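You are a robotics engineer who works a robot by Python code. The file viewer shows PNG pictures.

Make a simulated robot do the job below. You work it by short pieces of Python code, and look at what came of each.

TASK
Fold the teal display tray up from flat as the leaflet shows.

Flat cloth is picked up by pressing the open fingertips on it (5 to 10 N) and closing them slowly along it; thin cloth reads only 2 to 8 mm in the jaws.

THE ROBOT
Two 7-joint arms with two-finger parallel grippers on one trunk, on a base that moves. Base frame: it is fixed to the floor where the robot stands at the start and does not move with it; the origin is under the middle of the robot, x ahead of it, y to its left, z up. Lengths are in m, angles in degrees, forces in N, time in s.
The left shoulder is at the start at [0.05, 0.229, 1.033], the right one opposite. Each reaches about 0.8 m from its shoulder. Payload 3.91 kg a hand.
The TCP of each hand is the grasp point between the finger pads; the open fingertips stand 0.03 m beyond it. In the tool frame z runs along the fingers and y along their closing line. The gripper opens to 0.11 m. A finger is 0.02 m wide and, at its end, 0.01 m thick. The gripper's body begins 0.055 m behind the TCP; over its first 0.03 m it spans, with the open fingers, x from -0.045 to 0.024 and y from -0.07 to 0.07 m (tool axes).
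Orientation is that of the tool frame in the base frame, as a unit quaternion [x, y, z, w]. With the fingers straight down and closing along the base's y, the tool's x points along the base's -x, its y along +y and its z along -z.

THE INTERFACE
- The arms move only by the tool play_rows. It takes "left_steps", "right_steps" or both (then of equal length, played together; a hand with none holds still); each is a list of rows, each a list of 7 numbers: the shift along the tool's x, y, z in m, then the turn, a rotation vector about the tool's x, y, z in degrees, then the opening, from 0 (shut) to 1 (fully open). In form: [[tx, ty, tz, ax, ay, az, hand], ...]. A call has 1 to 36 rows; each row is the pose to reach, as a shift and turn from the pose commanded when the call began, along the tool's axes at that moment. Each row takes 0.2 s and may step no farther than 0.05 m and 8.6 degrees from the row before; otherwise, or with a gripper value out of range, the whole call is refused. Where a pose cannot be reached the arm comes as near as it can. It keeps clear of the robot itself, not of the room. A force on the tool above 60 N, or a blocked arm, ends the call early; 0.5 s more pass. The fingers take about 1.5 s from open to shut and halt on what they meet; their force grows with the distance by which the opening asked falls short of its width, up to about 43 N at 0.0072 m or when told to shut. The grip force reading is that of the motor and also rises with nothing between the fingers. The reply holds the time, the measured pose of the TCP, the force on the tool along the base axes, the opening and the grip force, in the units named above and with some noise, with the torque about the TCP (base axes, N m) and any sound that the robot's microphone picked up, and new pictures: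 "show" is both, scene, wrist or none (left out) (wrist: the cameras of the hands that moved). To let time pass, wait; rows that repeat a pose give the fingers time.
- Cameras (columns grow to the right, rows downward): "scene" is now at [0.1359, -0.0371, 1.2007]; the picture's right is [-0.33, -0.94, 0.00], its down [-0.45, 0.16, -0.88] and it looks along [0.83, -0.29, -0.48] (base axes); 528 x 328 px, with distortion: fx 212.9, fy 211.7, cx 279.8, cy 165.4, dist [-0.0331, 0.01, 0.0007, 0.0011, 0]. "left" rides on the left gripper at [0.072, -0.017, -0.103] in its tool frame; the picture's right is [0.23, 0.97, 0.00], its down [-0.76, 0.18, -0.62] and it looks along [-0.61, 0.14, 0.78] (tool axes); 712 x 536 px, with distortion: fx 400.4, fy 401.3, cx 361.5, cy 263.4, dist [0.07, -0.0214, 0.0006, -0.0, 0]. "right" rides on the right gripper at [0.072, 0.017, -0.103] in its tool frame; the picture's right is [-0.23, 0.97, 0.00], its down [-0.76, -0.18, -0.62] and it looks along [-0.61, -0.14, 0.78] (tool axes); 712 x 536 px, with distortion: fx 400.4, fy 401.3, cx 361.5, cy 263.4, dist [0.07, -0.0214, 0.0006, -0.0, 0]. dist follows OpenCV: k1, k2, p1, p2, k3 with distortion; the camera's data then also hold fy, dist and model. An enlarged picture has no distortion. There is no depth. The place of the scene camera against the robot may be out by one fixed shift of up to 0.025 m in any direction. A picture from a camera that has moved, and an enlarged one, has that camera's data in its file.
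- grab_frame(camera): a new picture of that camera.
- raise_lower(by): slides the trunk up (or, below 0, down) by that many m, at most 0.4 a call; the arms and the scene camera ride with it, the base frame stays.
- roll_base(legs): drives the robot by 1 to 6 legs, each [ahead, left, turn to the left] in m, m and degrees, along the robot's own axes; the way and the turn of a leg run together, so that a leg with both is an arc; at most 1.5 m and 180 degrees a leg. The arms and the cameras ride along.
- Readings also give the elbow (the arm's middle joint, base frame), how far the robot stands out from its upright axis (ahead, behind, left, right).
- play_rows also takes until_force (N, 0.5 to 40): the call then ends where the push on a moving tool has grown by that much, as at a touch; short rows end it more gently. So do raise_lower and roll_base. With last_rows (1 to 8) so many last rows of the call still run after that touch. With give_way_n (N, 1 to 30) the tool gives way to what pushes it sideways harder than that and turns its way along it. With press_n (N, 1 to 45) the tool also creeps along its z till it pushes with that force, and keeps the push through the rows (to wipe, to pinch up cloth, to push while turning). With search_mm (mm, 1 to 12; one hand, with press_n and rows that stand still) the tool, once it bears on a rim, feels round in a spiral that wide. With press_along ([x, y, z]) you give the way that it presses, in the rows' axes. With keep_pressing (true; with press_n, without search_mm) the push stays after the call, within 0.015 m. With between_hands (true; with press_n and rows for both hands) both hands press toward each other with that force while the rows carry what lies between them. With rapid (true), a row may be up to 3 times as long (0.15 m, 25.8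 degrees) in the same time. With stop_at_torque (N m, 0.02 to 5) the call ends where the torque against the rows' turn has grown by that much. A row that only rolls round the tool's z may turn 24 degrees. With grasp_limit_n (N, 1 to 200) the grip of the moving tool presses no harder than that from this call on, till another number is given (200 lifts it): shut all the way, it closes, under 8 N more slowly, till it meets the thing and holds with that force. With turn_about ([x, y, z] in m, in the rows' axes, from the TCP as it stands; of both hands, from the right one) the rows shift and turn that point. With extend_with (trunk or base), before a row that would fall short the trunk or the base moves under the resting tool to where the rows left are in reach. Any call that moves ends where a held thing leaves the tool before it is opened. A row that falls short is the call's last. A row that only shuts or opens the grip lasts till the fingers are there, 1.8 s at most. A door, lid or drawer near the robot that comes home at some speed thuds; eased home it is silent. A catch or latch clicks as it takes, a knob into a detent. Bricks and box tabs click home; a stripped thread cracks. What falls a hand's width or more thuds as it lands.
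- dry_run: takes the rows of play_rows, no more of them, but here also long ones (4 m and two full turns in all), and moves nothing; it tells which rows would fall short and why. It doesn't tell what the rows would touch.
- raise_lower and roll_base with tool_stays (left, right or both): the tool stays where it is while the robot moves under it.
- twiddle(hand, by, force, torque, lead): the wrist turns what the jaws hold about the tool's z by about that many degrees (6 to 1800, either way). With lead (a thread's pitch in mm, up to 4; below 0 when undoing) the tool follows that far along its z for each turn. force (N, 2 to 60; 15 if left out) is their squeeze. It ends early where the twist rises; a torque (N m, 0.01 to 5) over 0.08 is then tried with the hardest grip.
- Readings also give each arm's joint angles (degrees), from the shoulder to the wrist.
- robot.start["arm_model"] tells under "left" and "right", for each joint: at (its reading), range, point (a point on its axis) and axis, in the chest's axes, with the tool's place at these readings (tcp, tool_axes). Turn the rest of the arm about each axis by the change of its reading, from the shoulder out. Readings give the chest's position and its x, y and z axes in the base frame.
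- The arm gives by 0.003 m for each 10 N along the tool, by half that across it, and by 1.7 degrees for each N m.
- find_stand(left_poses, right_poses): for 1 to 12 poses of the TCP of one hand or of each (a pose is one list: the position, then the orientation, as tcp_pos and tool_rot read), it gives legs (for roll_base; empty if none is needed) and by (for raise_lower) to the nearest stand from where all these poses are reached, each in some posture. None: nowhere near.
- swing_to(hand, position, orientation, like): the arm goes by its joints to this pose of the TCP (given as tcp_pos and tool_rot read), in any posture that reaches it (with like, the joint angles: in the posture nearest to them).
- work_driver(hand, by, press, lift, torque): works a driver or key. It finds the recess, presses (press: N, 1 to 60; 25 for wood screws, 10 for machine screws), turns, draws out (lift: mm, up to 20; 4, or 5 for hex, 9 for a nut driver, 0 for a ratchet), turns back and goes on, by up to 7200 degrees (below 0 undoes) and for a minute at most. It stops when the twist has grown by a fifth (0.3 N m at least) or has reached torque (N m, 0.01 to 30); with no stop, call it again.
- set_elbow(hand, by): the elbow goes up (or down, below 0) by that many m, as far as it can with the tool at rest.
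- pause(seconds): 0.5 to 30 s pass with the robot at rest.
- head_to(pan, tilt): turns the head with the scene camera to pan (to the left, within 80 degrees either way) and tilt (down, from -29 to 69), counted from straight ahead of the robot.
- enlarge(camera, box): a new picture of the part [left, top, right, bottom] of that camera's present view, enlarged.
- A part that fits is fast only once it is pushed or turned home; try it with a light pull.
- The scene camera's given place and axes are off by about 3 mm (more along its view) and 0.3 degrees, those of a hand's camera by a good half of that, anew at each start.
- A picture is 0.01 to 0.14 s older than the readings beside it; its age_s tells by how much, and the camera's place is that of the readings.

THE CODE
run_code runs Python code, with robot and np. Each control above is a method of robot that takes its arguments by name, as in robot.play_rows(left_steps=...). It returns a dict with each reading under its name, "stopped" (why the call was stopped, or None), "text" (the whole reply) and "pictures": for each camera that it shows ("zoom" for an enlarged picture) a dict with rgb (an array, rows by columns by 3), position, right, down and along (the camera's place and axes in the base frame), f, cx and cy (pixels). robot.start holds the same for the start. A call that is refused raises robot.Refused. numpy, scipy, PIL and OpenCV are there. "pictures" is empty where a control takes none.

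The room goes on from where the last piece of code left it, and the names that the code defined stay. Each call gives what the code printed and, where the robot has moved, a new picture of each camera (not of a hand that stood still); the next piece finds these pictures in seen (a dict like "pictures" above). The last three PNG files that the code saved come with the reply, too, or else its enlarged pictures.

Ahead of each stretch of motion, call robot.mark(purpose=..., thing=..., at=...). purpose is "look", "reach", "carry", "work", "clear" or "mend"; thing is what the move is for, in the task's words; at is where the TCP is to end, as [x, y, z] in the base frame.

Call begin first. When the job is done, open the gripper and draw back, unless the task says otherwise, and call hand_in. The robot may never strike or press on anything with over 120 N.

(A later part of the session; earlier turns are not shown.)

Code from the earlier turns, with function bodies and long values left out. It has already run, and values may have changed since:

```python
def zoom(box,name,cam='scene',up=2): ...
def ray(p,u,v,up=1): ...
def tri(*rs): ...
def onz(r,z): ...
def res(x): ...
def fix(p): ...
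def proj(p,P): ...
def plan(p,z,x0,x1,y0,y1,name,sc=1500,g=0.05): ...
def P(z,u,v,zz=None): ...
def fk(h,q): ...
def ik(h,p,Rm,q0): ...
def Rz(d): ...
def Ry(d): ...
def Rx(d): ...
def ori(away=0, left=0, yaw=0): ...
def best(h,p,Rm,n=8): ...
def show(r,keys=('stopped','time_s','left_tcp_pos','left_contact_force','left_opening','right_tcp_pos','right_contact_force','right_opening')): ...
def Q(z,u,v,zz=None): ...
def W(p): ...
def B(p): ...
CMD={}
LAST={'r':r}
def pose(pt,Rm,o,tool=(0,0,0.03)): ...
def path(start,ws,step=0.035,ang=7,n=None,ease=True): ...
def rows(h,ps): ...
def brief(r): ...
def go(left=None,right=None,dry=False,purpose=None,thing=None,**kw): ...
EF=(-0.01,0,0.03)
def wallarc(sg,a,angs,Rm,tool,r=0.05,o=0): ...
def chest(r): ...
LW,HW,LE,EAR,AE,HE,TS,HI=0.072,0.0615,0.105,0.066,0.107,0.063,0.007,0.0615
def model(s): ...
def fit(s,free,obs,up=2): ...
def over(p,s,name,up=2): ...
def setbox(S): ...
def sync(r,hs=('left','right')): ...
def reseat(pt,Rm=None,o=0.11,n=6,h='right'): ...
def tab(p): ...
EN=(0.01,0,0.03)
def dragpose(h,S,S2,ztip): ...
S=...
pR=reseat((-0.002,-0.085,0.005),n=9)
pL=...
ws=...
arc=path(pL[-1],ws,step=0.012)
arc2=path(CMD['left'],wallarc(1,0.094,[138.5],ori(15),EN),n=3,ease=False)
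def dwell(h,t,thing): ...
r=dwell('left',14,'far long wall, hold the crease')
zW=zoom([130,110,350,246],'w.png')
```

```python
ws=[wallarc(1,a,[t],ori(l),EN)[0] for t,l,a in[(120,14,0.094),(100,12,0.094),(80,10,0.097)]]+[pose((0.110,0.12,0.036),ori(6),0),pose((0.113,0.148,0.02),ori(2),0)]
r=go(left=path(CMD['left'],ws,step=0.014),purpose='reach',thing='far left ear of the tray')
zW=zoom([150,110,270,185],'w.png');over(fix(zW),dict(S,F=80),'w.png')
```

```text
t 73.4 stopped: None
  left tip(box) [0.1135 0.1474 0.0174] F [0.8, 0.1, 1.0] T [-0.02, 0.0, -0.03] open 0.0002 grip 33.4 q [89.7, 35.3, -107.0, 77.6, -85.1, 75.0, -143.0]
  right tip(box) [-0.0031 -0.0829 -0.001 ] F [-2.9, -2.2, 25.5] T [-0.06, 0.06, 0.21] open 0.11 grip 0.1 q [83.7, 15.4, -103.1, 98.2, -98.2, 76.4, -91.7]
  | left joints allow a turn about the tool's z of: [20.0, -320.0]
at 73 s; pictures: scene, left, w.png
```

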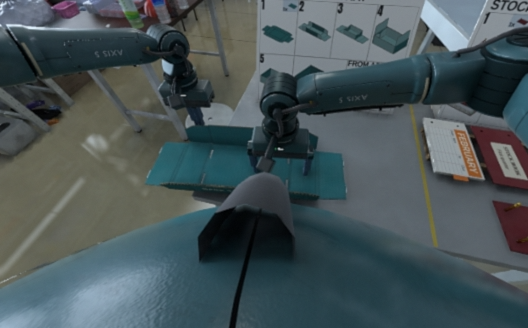

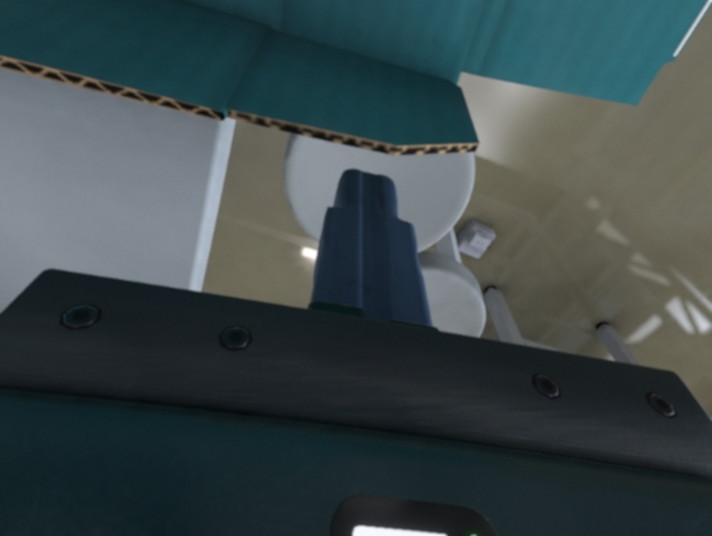

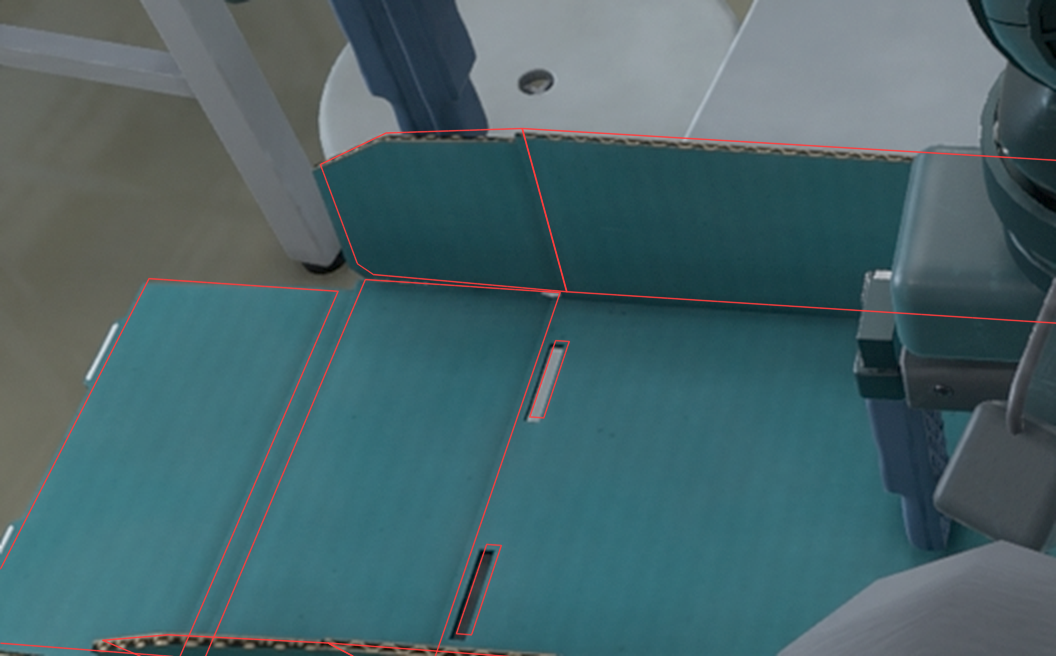

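```python
fit(dict(S,F=80),['F'],[(seen['left'],{'wallFL':(224,108),'ear2FL':(477,143),'ear3FL':(393,145)})])
S=fit(dict(S,F=80),['x','y','F'],[(fix(zW),{'wallFL':(517,137),'ear2FL':(314,171),'slotFLii':(539,421),'slotNLii':(493,549),'cutFL':(560,295)}),(seen['left'],{'wallFL':(224,108),'ear2FL':(477,143),'ear3FL':(393,145),'end1FL':(458,80)})])
setbox(S)
def earpt(sg,se,th,r=0.043,z=0.012):
    t=np.radians(th);v=np.array([-sg*np.sin(t),se*np.cos(t),0]);n=np.array([sg*np.cos(t),se*np.sin(t),0])
    sup=0.007*(abs(n[0])+abs(n[1]))+0.003
    return np.array([sg*(LW+0.002),se*LE,z])+r*v+(0.003+sup)*n
arc=path(CMD['left'],[pose(earpt(1,1,t),ori(),0) for t in(-5,20,45,70,95,112,126)],step=0.013)
arc2=path(arc[-1],[pose(earpt(1,1,t),ori(),0) for t in(133,140)],n=3,ease=False)
go(left=arc+arc2,dry=True);print(earpt(1,1,-5),earpt(1,1,140))
```

```text
{'F': 83.5662} rms mm 0.98
{'x': 0.7592, 'y': -0.1218, 'F': 82.0023} rms mm 0.58
dry 14 every row is in reach
[0.0913 0.1467 0.012 ] [0.0342 0.0823 0.012 ]
at 73 s; pictures: scene
```

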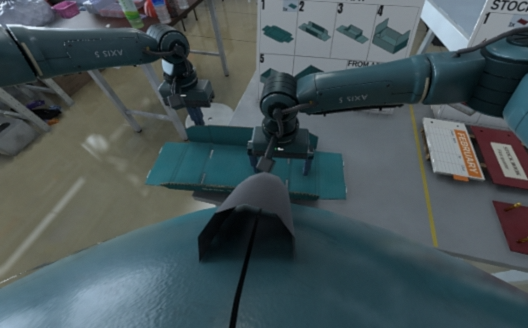

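```python
arc=path(CMD['left'],[pose(earpt(1,1,t),ori(),0) for t in(-5,20,45,70,85,100)],step=0.013)
arc2=path(arc[-1],[pose(earpt(1,1,t),ori(),0) for t in(112,125,138)],step=0.005,ease=False)
r=go(left=arc,purpose='work',thing='far left ear, fold in')
r=go(left=arc2,until_force=4,purpose='work',thing='far left ear, fold in')
zW=zoom([150,110,270,185],'w.png');over(fix(zW),dict(S,eFL=138),'w.png')
```

```text
t 75.8 stopped: None
  left tip(box) [0.0355 0.1277 0.0144] F [20.3, 32.4, 10.4] T [0.17, 0.27, -0.17] open 0.0002 grip 32.8 q [93.0, 43.7, -111.0, 102.4, -92.8, 72.0, -125.0]
  right tip(box) [-0.003  -0.0884  0.0001] F [-12.9, -15.0, 26.9] T [0.69, 0.02, 0.61] open 0.1082 grip 0.0 q [83.9, 16.9, -102.7, 99.7, -97.8, 76.0, -92.6]
  | left joints allow a turn about the tool's z of: [40.0, -290.0]
t 76.8 stopped: stopped in row 2 (left hand): the force on the tool changed by as much as was asked; the commanded pose now lies on the row's line, as far along as the tool got
  left tip(box) [0.0374 0.1296 0.0159] F [7.6, 6.1, 1.3] T [0.02, 0.09, 0.02] open 0.0002 grip 33.0 q [93.1, 43.9, -110.9, 102.1, -92.7, 72.4, -125.2]
  right tip(box) [-0.0033 -0.0881 -0.0002] F [-10.3, -9.1, 22.3] T [0.47, 0.01, 0.34] open 0.1092 grip 0.0 q [83.9, 16.3, -102.7, 99.3, -97.7, 76.3, -92.0]
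  | left joints allow a turn about the tool's z of: [40.0, -290.0]
  | stopped in row 2 (left hand): the force on the tool changed by as much as was asked; the commanded pose now lies on the row's line, as far along as the tool got
at 77 s; pictures: scene, left, w.png
```

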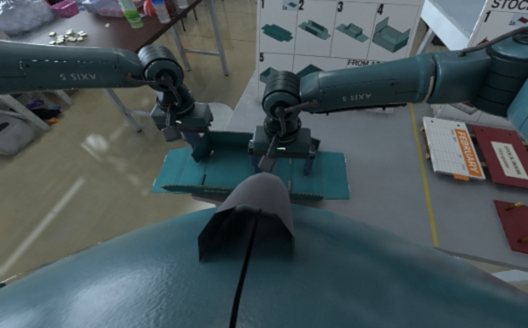

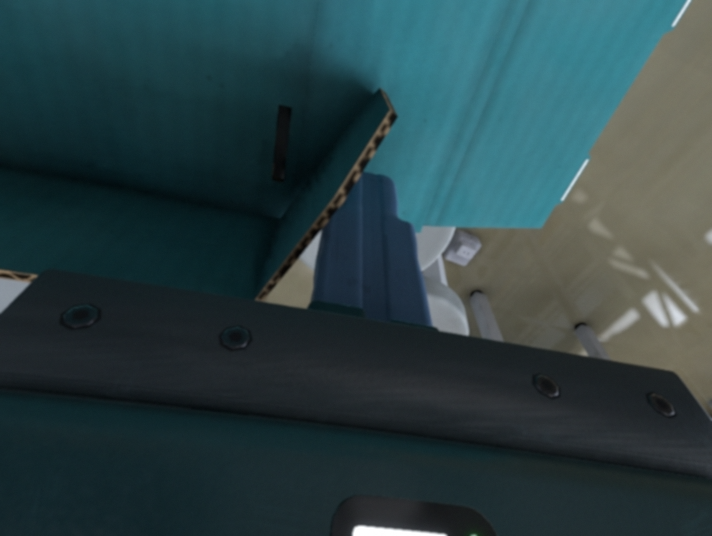

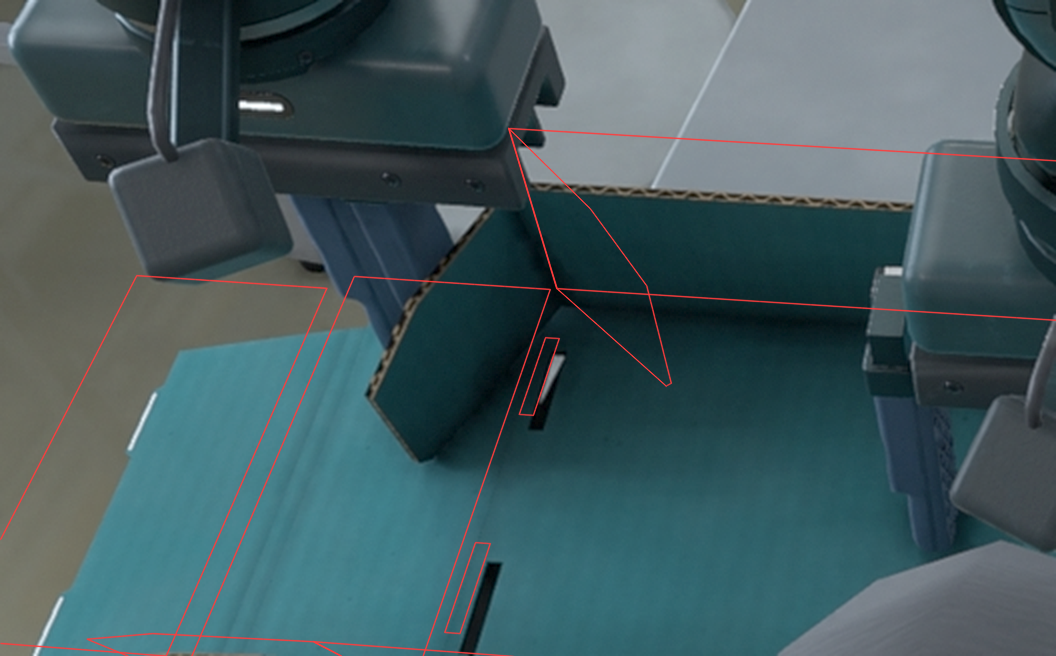

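```python
S3=fit(dict(S,F=105,eFL=70,L=-20),['x','y','th','F','eFL','L'],[(fix(zW),{'ear2FL':(372,398),'ear1FL':(420,462),'slotFLii':(542,430),'slotNLii':(502,562),'innerFL':(180,351),'wallFL-wallFR':(890,211),'wallFL-wallFR-2':(560,192)}),(seen['left'],{'ear2FL':(392,111),'ear1FL':(381,90),'innerFL':(542,227),'slotFLii':(279,106),'slotFLoo':(284,181)})])
zL=zoom([200,40,560,310],'o2.png','left');over(zL,S3,'o2.png',2)
zW=zoom([130,110,350,246],'w.png');over(fix(zW),S3,'w.png')
```

```text
{'x': 0.7546, 'y': -0.1251, 'th': -13.0997, 'F': 98.9199, 'eFL': 64.6542, 'L': -11.4298} rms mm 0.38
at 77 s; pictures: o2.png, w.png
```

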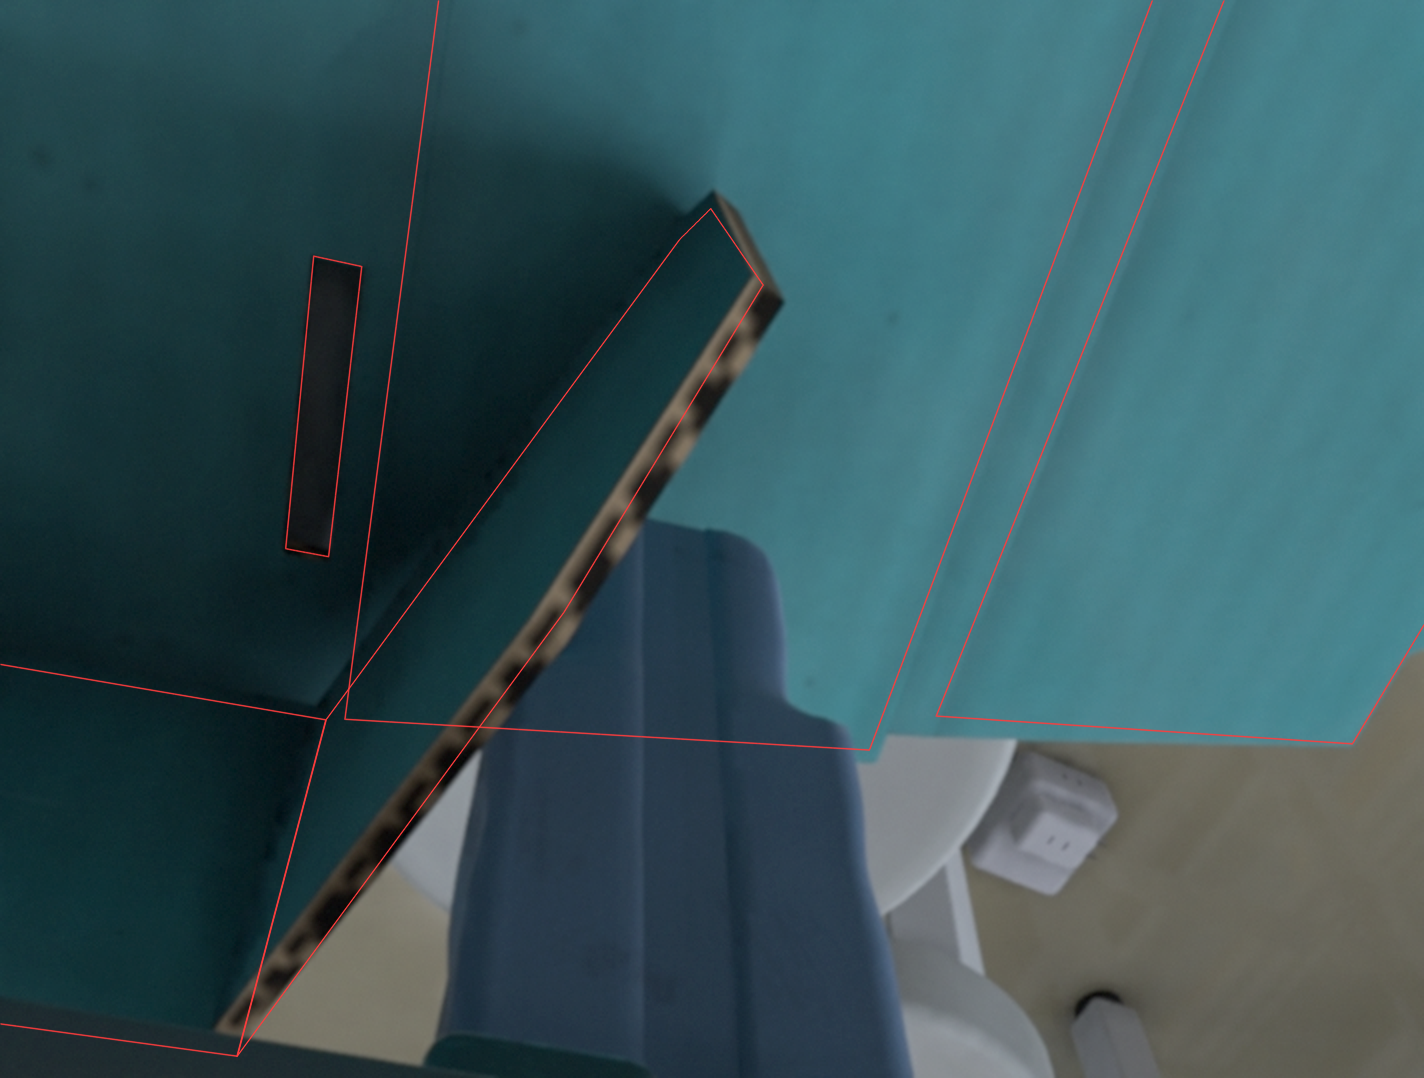

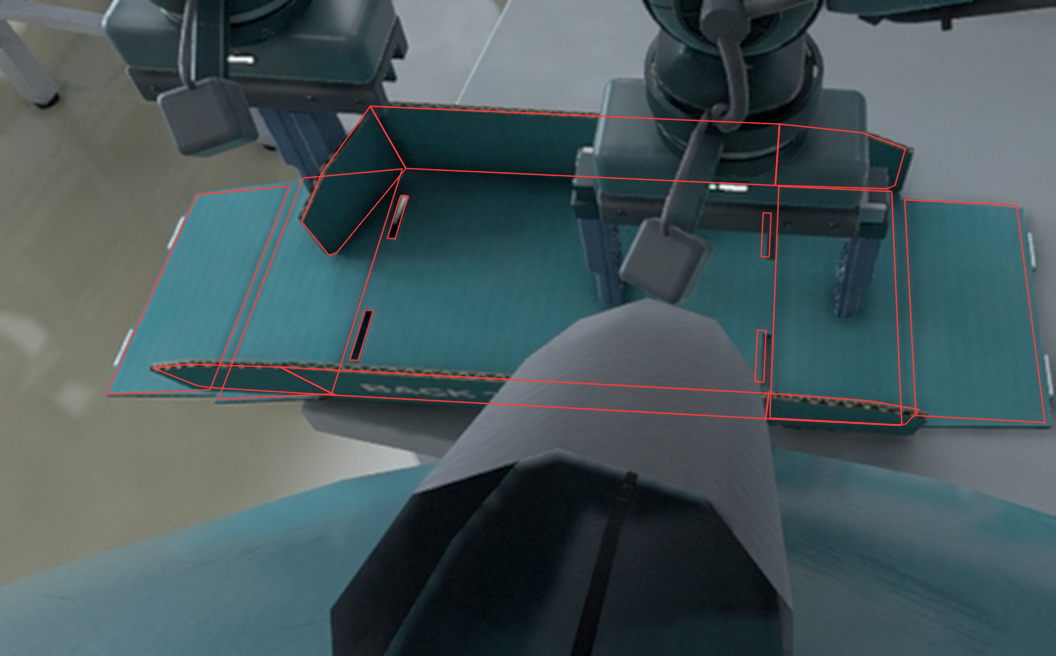

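```python
S.update(x=0.7555,y=-0.124,th=-13.4);setbox(S)
def earpose(sg,se,th,wall,u0=0.014,off=0,lean=20):
    t=np.radians(th);w=np.radians(wall)
    u=np.array([sg*np.cos(w),0,np.sin(w)]);nn=np.array([-sg*np.sin(w),0,np.cos(w)]);ah=np.array([0,se,0.])
    v=ah*np.cos(t)+nn*np.sin(t);n=ah*np.sin(t)-nn*np.cos(t)
    r,c=(0.056,-1) if th<=90 else (0.038,1)
    Pt=np.array([sg*LW,se*LE,0])+u0*u+r*v+(0.003+off)*n
    aw=sg*np.interp(th,[0,45,90,120],[98-wall,94-wall,6,0])
    return pose(Pt,ori(aw,se*lean),0,(-c*sg*0.009,-se*0.009,0.028))
sync(LAST['r'],['left'])
pL=path(CMD['left'],[pose((0.052,0.142,0.016),ori(4,5),0),earpose(1,1,22,82)],step=0.008,ang=5)
for p,Rm,o in pL: print(B(p+0.03*Rm[:,2]))
r=go(left=pL,purpose='mend',thing='far left ear, free it')
zW=zoom([150,110,270,185],'w.png');over(fix(zW),dict(S,eFL=31),'w.png')
```

```text
[0.045  0.1339 0.0157]
[0.0485 0.1375 0.0159]
[0.0521 0.1421 0.016 ]
[0.0554 0.1472 0.0157]
[0.0584 0.1526 0.0145]
[0.0607 0.1576 0.0128]
[0.0623 0.162  0.011 ]
[0.0635 0.1658 0.0094]
t 78.8 stopped: None
  left tip(box) [0.0619 0.1627 0.0077] F [0.7, 0.2, -0.1] T [-0.01, -0.01, 0.02] open 0.0002 grip 33.2 q [83.4, 46.7, -101.8, 77.2, -65.5, 76.7, -156.8]
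  right tip(box) [-0.0013 -0.0835 -0.0013] F [-6.0, -4.6, 23.2] T [0.03, 0.09, 0.23] open 0.1093 grip 0.0 q [83.9, 15.8, -102.9, 98.8, -97.8, 76.7, -91.6]
  | left joints allow a turn about the tool's z of: [10.0, -340.0]
at 79 s; pictures: scene, left, w.png
```

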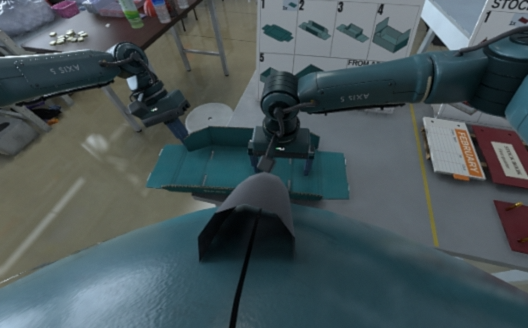

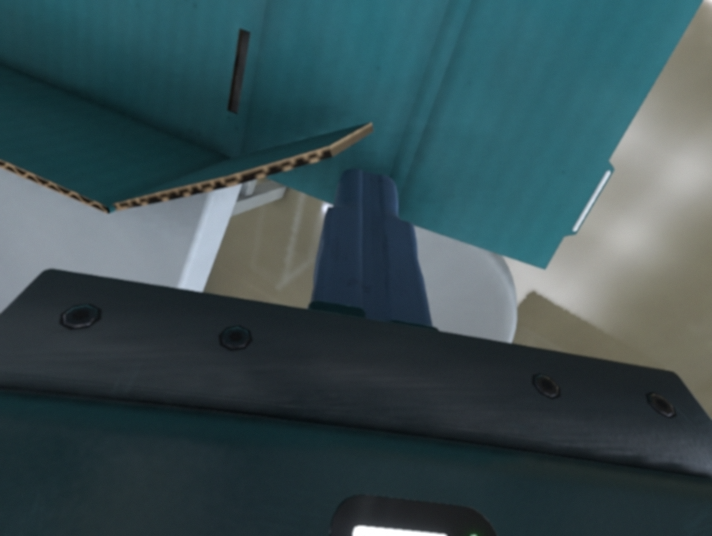

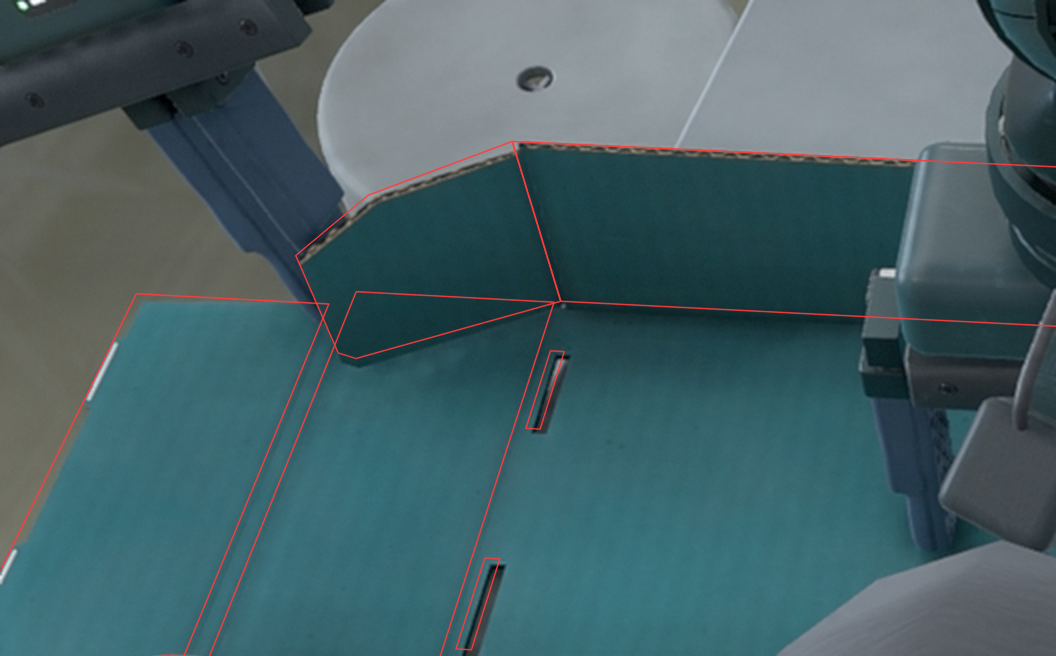

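```python
S=fit(dict(S,eFL=31),['x','y','th','F','eFL','L'],[(fix(zW),{'wallFL':(517,149),'ear2FL':(300,265),'slotFLii':(545,433),'slotNLii':(505,565),'innerFL':(139,301),'wallFL-wallFR':(900,166)}),(seen['left'],{'slotFLii':(240,29),'slotFLoo':(238,113),'innerFL':(545,269)})])
setbox(S)
arc=path(CMD['left'],[earpose(1,1,t,w) for t,w in[(32,82),(50,81),(70,80),(90,79),(105,79),(120,79),(136,79)]],step=0.005,ease=False)
go(left=arc,dry=True)
r=go(left=arc,until_force=5,purpose='work',thing='far left ear, fold in')
zW=zoom([150,110,270,185],'w.png');over(fix(zW),dict(S,eFL=136,F=79),'w.png')
```

```text
{'x': 0.7543, 'y': -0.1241, 'th': -13.3655, 'F': 82.9024, 'eFL': 32.887, 'L': -0.6723} rms mm 1.0
dry 20 every row is in reach
t 83.6 stopped: None
  left tip(box) [0.0369 0.0855 0.0145] F [0.3, -0.4, 1.1] T [-0.01, 0.04, -0.01] open 0.0002 grip 33.6 q [85.1, 50.1, -103.7, 102.2, -81.5, 59.0, -136.2]
  right tip(box) [ 0.     -0.0829 -0.0013] F [-6.9, -5.7, 26.7] T [0.05, 0.11, 0.19] open 0.1093 grip 0.0 q [83.7, 15.7, -103.0, 98.5, -98.0, 76.5, -91.7]
  | left joints allow a turn about the tool's z of: [30.0, -320.0]
at 84 s; pictures: scene, left, w.png
```

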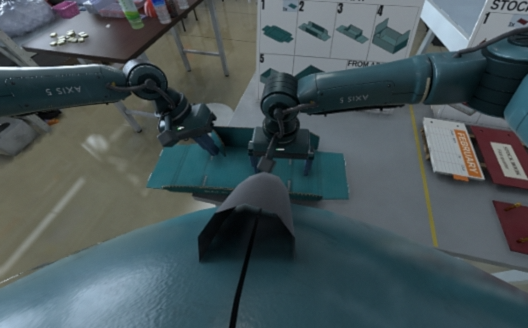

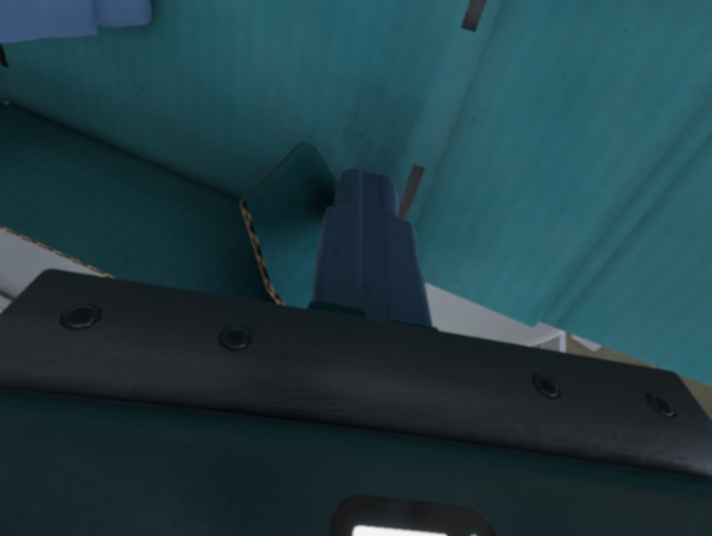

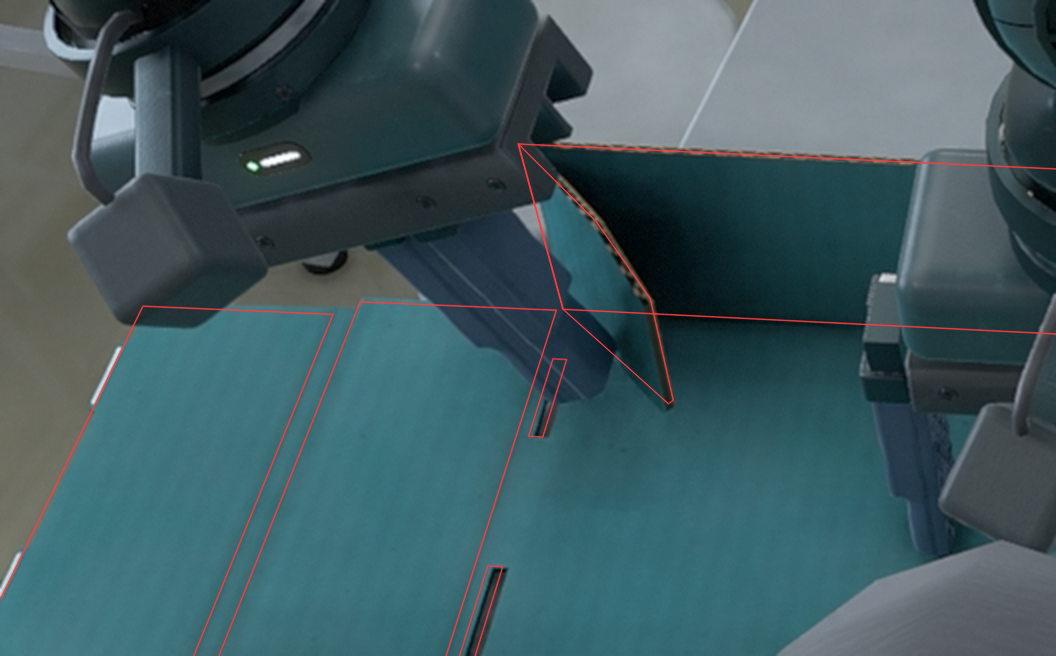

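```python
r=dwell('left',10,'far left ear, hold the crease')
ws=[earpose(1,1,105,79,u0=0.018),earpose(1,1,72,80,u0=0.026),pose((-0.03,0.135,0.072),ori(-5,10),0),pose((-0.085,0.112,0.082),ori(-13,3),0),pose((-0.103,0.098,0.062),ori(-20),0,EF),pose((-0.096,0.095,0.045),ori(-25),0,EF)]
pL=path(CMD['left'],ws,step=0.02)
ws=[wallarc(-1,0.095,[t],ori(l),EF)[0] for t,l in[(80,-25),(100,-22),(118,-19),(130,-16)]]
arc=path(pL[-1],ws,step=0.011)
arc2=path(arc[-1],wallarc(-1,0.095,[138.5],ori(-15),EF),n=3,ease=False)
go(left=pL+arc+arc2,dry=True)
for p,Rm,o in pL: print(B(p+0.03*Rm[:,2]))
```

```text
dwell 93.6 [-0.1, 0.7, 0.5]
dry 25 left hand would fall short: row 12, 13, 14, 15, 16, 17, 18 (row 12: joint 4 at its end (1 is at the shoulder); short by 0.021 m and 3.0 degrees; another posture of the arm reaches the last pose; with extend_with the robot looks for a place from which the rows are in reach)
[0.0316 0.0993 0.0182]
[0.0288 0.1125 0.0221]
[0.0328 0.1288 0.0261]
[0.0316 0.1358 0.0321]
[0.0212 0.1388 0.0424]
[0.0031 0.1389 0.0555]
[-0.0181  0.1369  0.0674]
[-0.0368  0.1334  0.0738]
[-0.0552  0.1263  0.0782]
[-0.0725  0.1179  0.0811]
[-0.0872  0.111   0.0819]
[-0.102   0.1045  0.0751]
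[-0.1116  0.0995  0.0641]
[-0.111   0.0968  0.0535]
[-0.1051  0.095   0.0408]
at 94 s; pictures: scene
```

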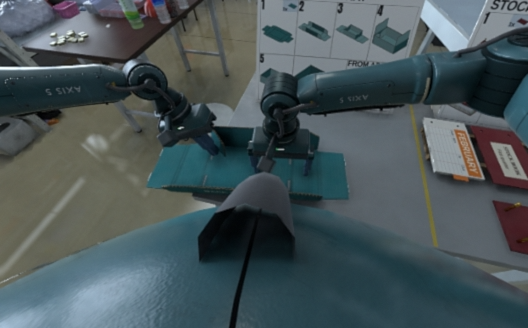

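```python
ws=[earpose(1,1,105,79,u0=0.018),earpose(1,1,66,80,u0=0.026),pose((-0.02,0.143,0.066),ori(0,10),0),pose((-0.08,0.115,0.078),ori(-3,2),0),pose((-0.100,0.098,0.064),ori(-6),0,EF),pose((-0.096,0.095,0.045),ori(-8),0,EF)]
pL=path(CMD['left'],ws,step=0.02)
ws=[wallarc(-1,0.095,[t],ori(l),EF)[0] for t,l in[(80,-10),(100,-13),(118,-15),(130,-15)]]
arc=path(pL[-1],ws,step=0.011)
arc2=path(arc[-1],wallarc(-1,0.095,[138.5],ori(-15),EF),n=3,ease=False)
go(left=pL+arc+arc2,dry=True)
go(left=pL[::2]+[earpose(-1,1,t,84) for t in(-12,0,20,45,70,90,115,136)],dry=True)
```

```text
dry 24 every row is in reach
dry 16 every row is in reach
at 94 s; pictures: scene
```

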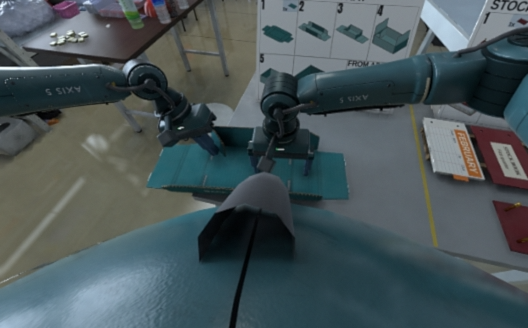

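```python
r=go(left=pL,purpose='reach',thing='near long wall of the tray')
zW=zoom([150,110,310,210],'w.png');over(fix(zW),dict(S,eFL=76,F=82),'w.png')
```

```text
t 97.1 stopped: None
  left tip(box) [-0.1072  0.0933  0.0426] F [-0.2, 0.1, 0.5] T [-0.02, 0.02, 0.02] open 0.0002 grip 32.7 q [93.5, 53.9, -111.5, 141.7, -111.4, 76.4, -92.8]
  right tip(box) [ 0.0003 -0.0826 -0.0013] F [-5.6, -5.1, 26.0] T [0.04, 0.07, 0.19] open 0.1095 grip 0.0 q [83.9, 15.6, -103.2, 98.6, -97.9, 76.4, -91.5]
  | left joints allow a turn about the tool's z of: [80.0, -270.0]
at 97 s; pictures: scene, left, w.png
```

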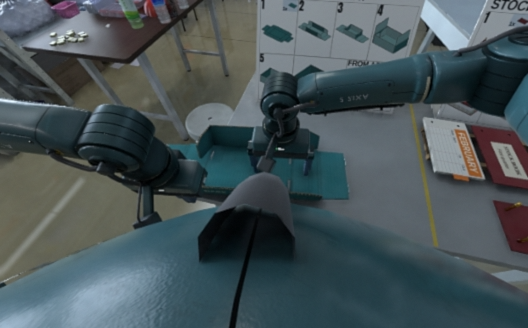

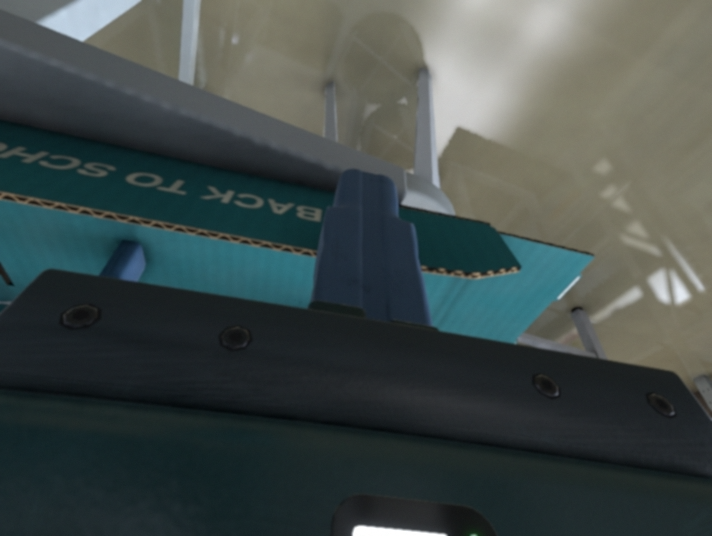

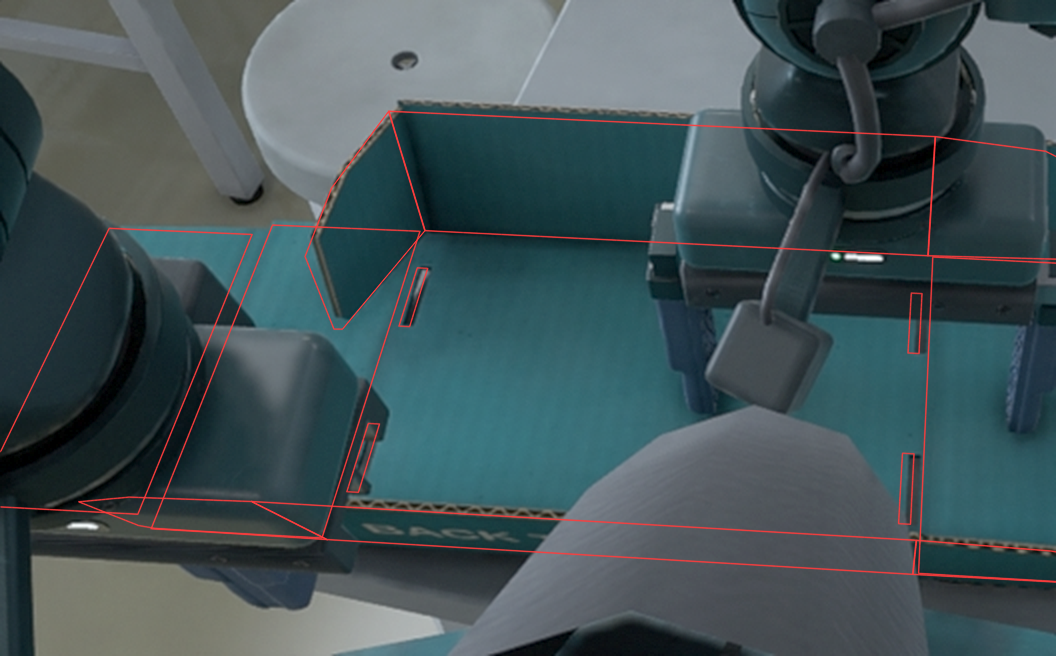

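```python
zX=zoom([185,115,265,165],'x.png')
zL=zoom([380,190,600,355],'o2.png','left')
S4=fit(dict(S,eFL=76),['F','eFL','N'],[(fix(zW),{'wallFL':(399,107),'ear2FL':(317,239),'wallFL-wallFR':(680,120),'wallNL-wallNR':(450,503)}),(seen['left'],{'ear2NL':(520,270)})])
```

```text
{'F': 77.2368, 'eFL': 80.4971, 'N': 76.0399} rms mm 1.19
at 97 s; pictures: x.png, o2.png
```

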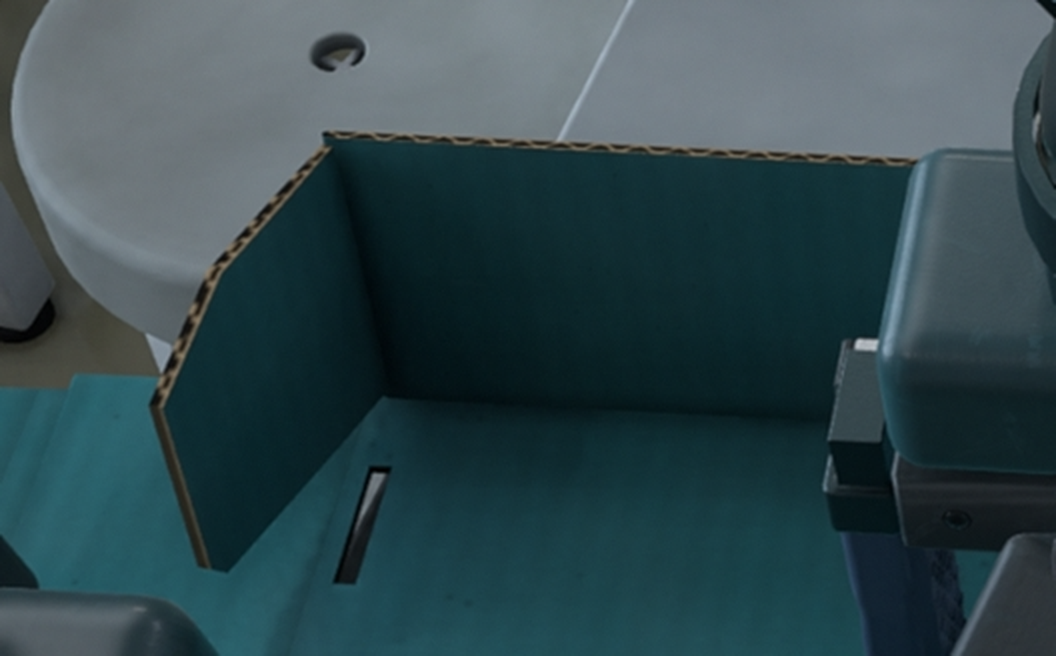

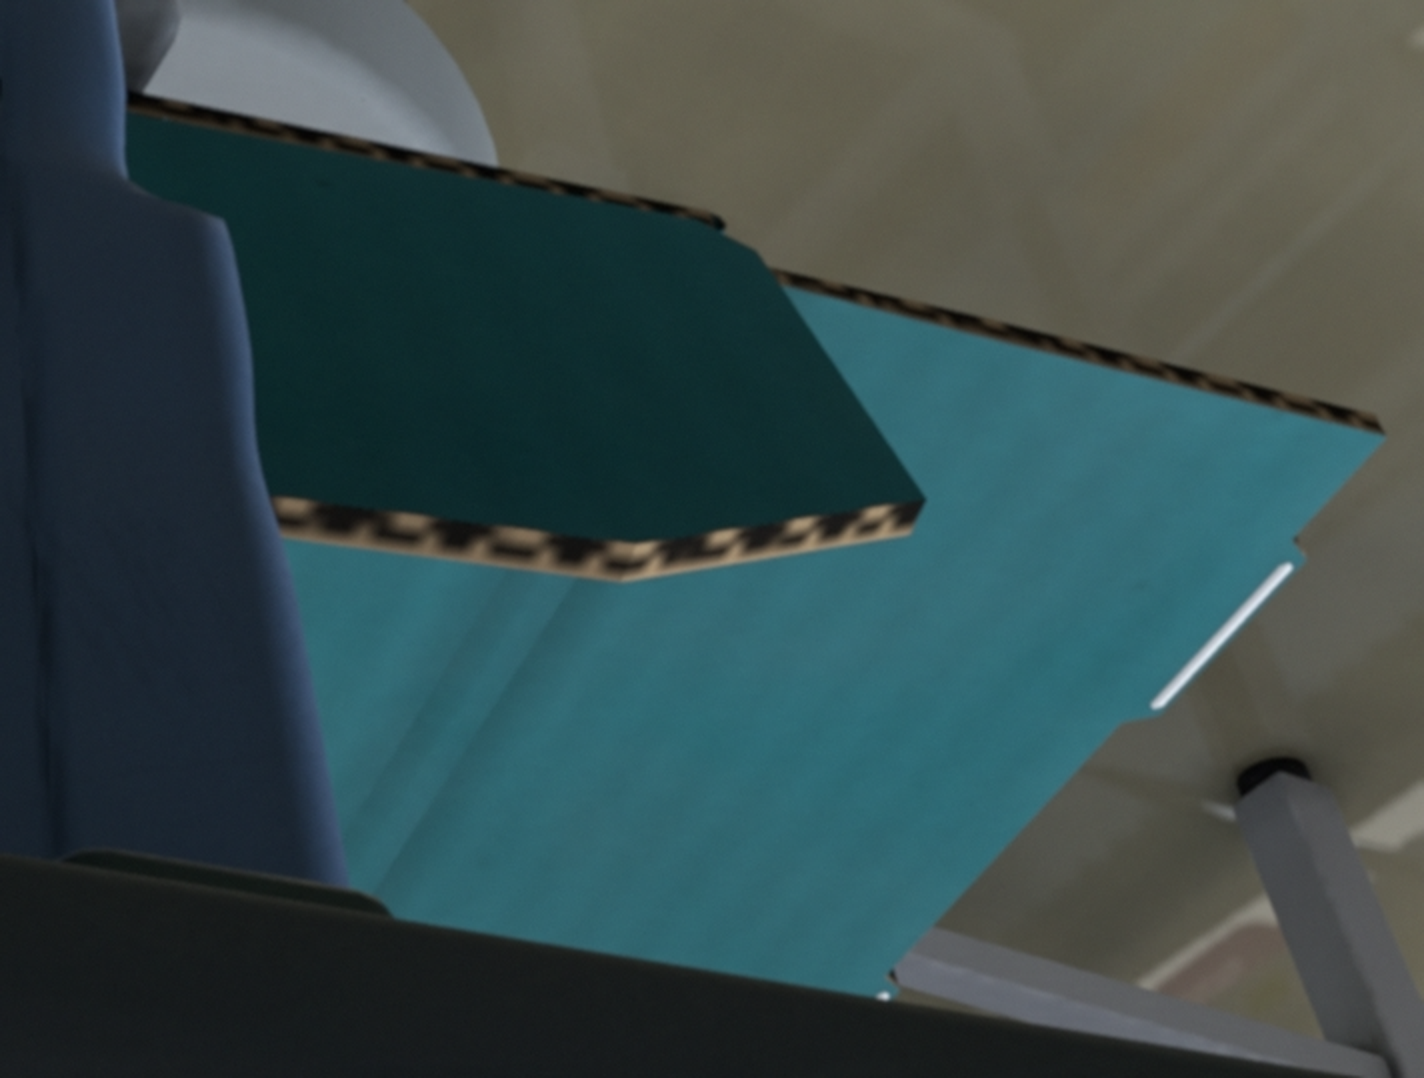

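```python
S.update(F=77,eFL=80,N=75)
r=go(left=arc,purpose='work',thing='near long wall, crease it over')
if np.linalg.norm(r['left_contact_force'])<7:
    r=go(left=arc2,until_force=4,purpose='work',thing='near long wall, crease it over')
zW=zoom([150,110,350,234],'w.png');over(fix(zW),dict(S,N=139),'w.png')
```

```text
t 98.6 stopped: None
  left tip(box) [-0.0501  0.0929  0.0357] F [-2.0, -1.3, 2.1] T [-0.01, -0.05, -0.01] open 0.0002 grip 33.5 q [91.8, 52.4, -111.1, 135.2, -118.4, 73.2, -95.3]
  right tip(box) [-0.0012 -0.0832 -0.0012] F [-4.5, -5.1, 25.0] T [0.0, 0.09, 0.16] open 0.1095 grip 0.1 q [83.9, 15.6, -103.2, 98.6, -97.9, 76.4, -91.4]
  | left joints allow a turn about the tool's z of: [90.0, -280.0]
t 99.6 stopped: None
  left tip(box) [-0.0455  0.0938  0.0304] F [-2.9, -1.0, 4.2] T [-0.05, -0.04, -0.04] open 0.0002 grip 33.3 q [91.1, 52.3, -111.4, 134.0, -119.1, 72.3, -96.0]
  right tip(box) [-0.0011 -0.0832 -0.0012] F [-4.3, -4.9, 25.1] T [0.02, 0.1, 0.18] open 0.1095 grip 0.0 q [83.9, 15.6, -103.2, 98.5, -97.9, 76.4, -91.4]
  | left joints allow a turn about the tool's z of: [90.0, -280.0]
at 100 s; pictures: scene, left, w.png
```

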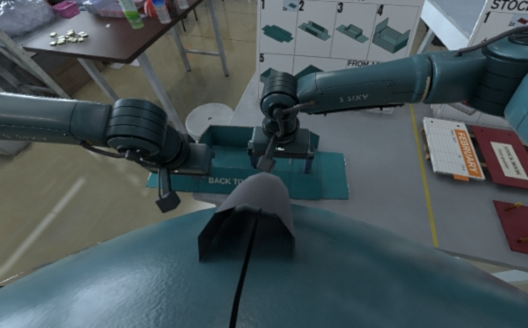

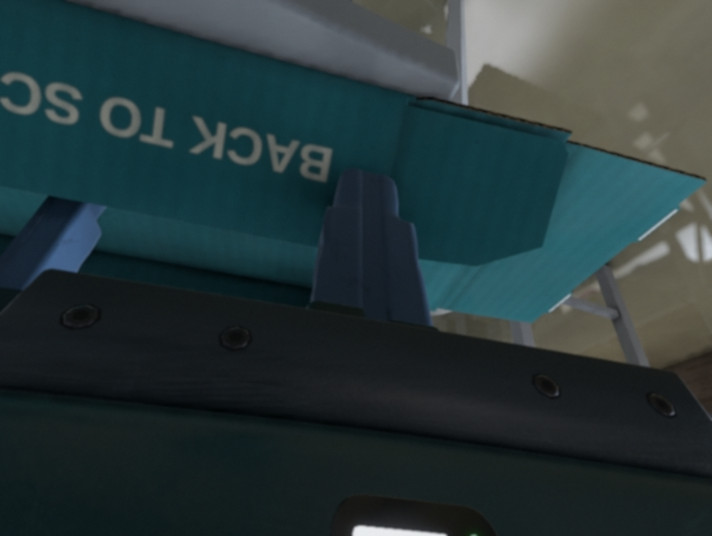

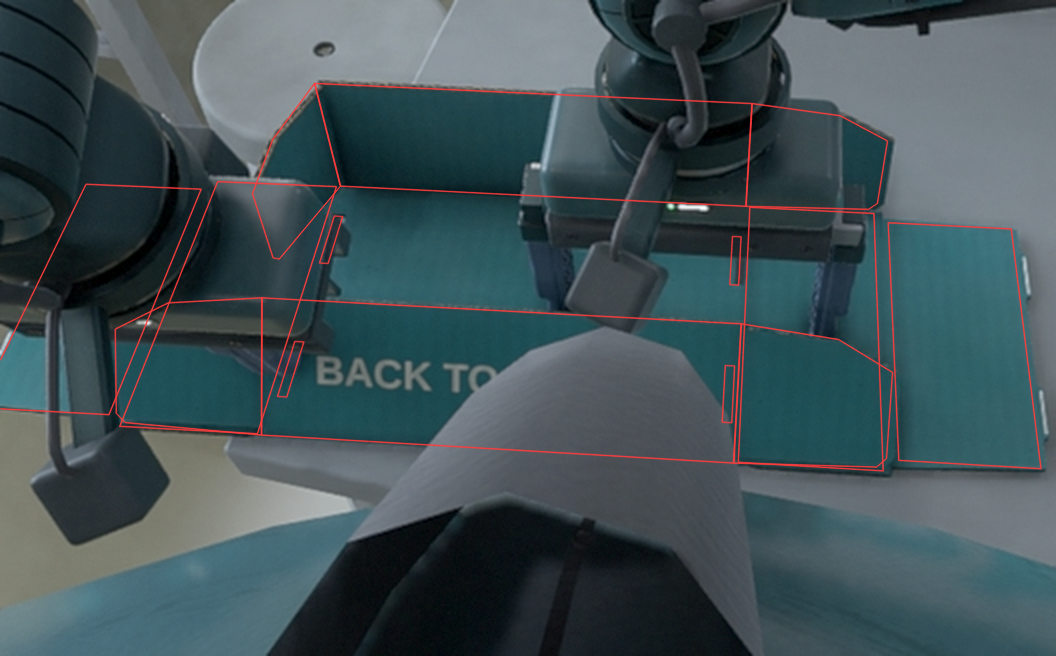

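```python
r=dwell('left',25,'near long wall, hold the crease')
ws=[wallarc(-1,a,[t],ori(l,lf),EF)[0] for t,l,lf,a in[(120,-14,0,0.095),(100,-12,1,0.095),(78,-9,4,0.097)]]+[pose((-0.108,0.13,0.032),ori(-10,12),0),earpose(-1,1,-16,84,u0=0.018)]
pL=path(CMD['left'],ws,step=0.014)
go(left=pL,dry=True)
```

```text
dwell 124.6 [-1.3, -1.0, 4.4]
dry 12 every row is in reach
at 125 s; pictures: scene
```

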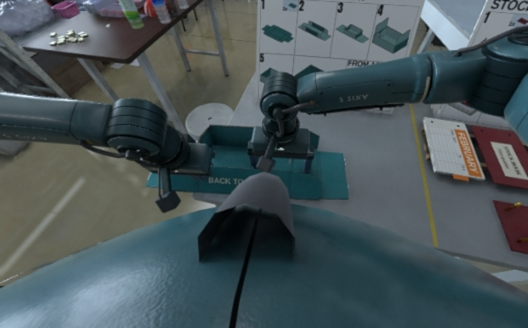

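```python
r=go(left=pL,purpose='reach',thing='near left ear of the tray')
zW=zoom([150,110,350,234],'w.png');over(fix(zW),dict(S,N=84),'w.png')
```

```text
t 127.9 stopped: None
  left tip(box) [-0.1013  0.1631  0.0087] F [-0.1, -0.1, 0.5] T [0.0, 0.02, -0.02] open 0.0002 grip 33.4 q [87.5, 87.0, -116.7, 136.4, -107.9, 46.3, -135.1]
  right tip(box) [-0.0008 -0.0828 -0.0012] F [-4.8, -2.0, 23.1] T [0.0, 0.09, 0.15] open 0.1096 grip 0.0 q [84.4, 15.5, -103.5, 98.6, -97.4, 76.1, -91.3]
  | left joints allow a turn about the tool's z of: [30.0, -300.0]
at 128 s; pictures: scene, left, w.png
```

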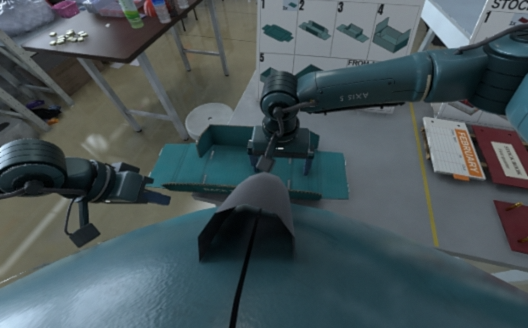

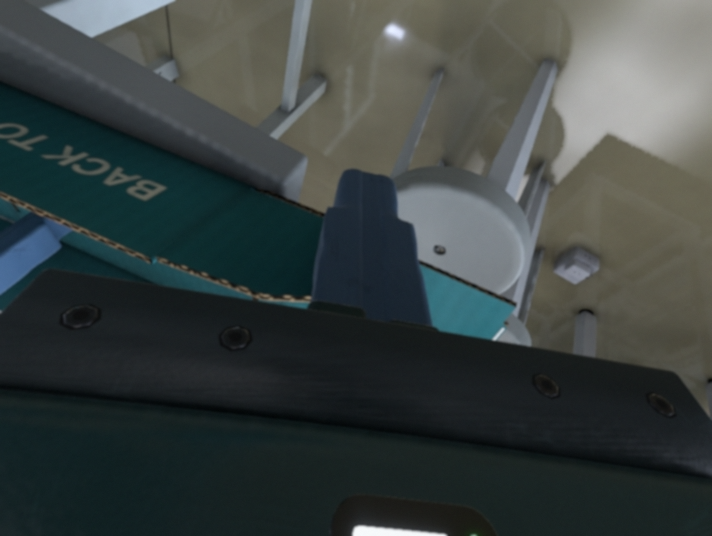

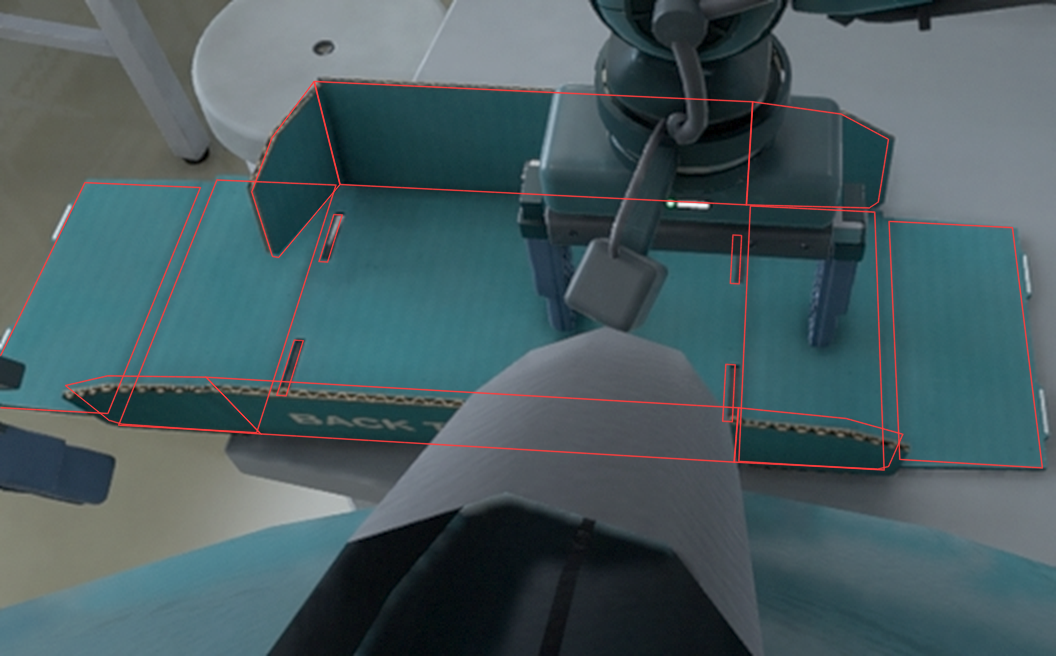

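```python
S.update(N=80)
def eararc(h,sg,se,w,u0=0.017,end=137):
    return path(CMD[h],[earpose(sg,se,t,w-d,u0=u0-0.0007*d) for t,d in[(0,0),(22,0),(45,1),(68,2),(90,3),(105,3),(120,3),(end,3)]],step=0.005,ease=False)
arc=eararc('left',-1,1,81)
d=robot.dry_run(left_steps=rows('left',arc));print(len(arc),d['text'])
if 'every row' in d['text']:
    r=go(left=arc,until_force=5,purpose='work',thing='near left ear, fold in')
zW=zoom([150,110,350,234],'w.png');over(fix(zW),dict(S,eNL=137),'w.png')
```

```text
27 every row is in reach
t 133.9 stopped: None
  left tip(box) [-0.0385  0.085   0.0163] F [0.2, 0.9, -0.1] T [0.05, 0.01, -0.01] open 0.0002 grip 33.4 q [90.3, 58.4, -111.7, 119.9, -88.5, 54.5, -126.2]
  right tip(box) [-0.0008 -0.0827 -0.0012] F [-5.6, -2.3, 24.7] T [-0.01, 0.08, 0.09] open 0.1096 grip 0.1 q [84.4, 15.5, -103.5, 98.6, -97.5, 76.1, -91.3]
  | left joints allow a turn about the tool's z of: [40.0, -300.0]
at 134 s; pictures: scene, left, w.png
```

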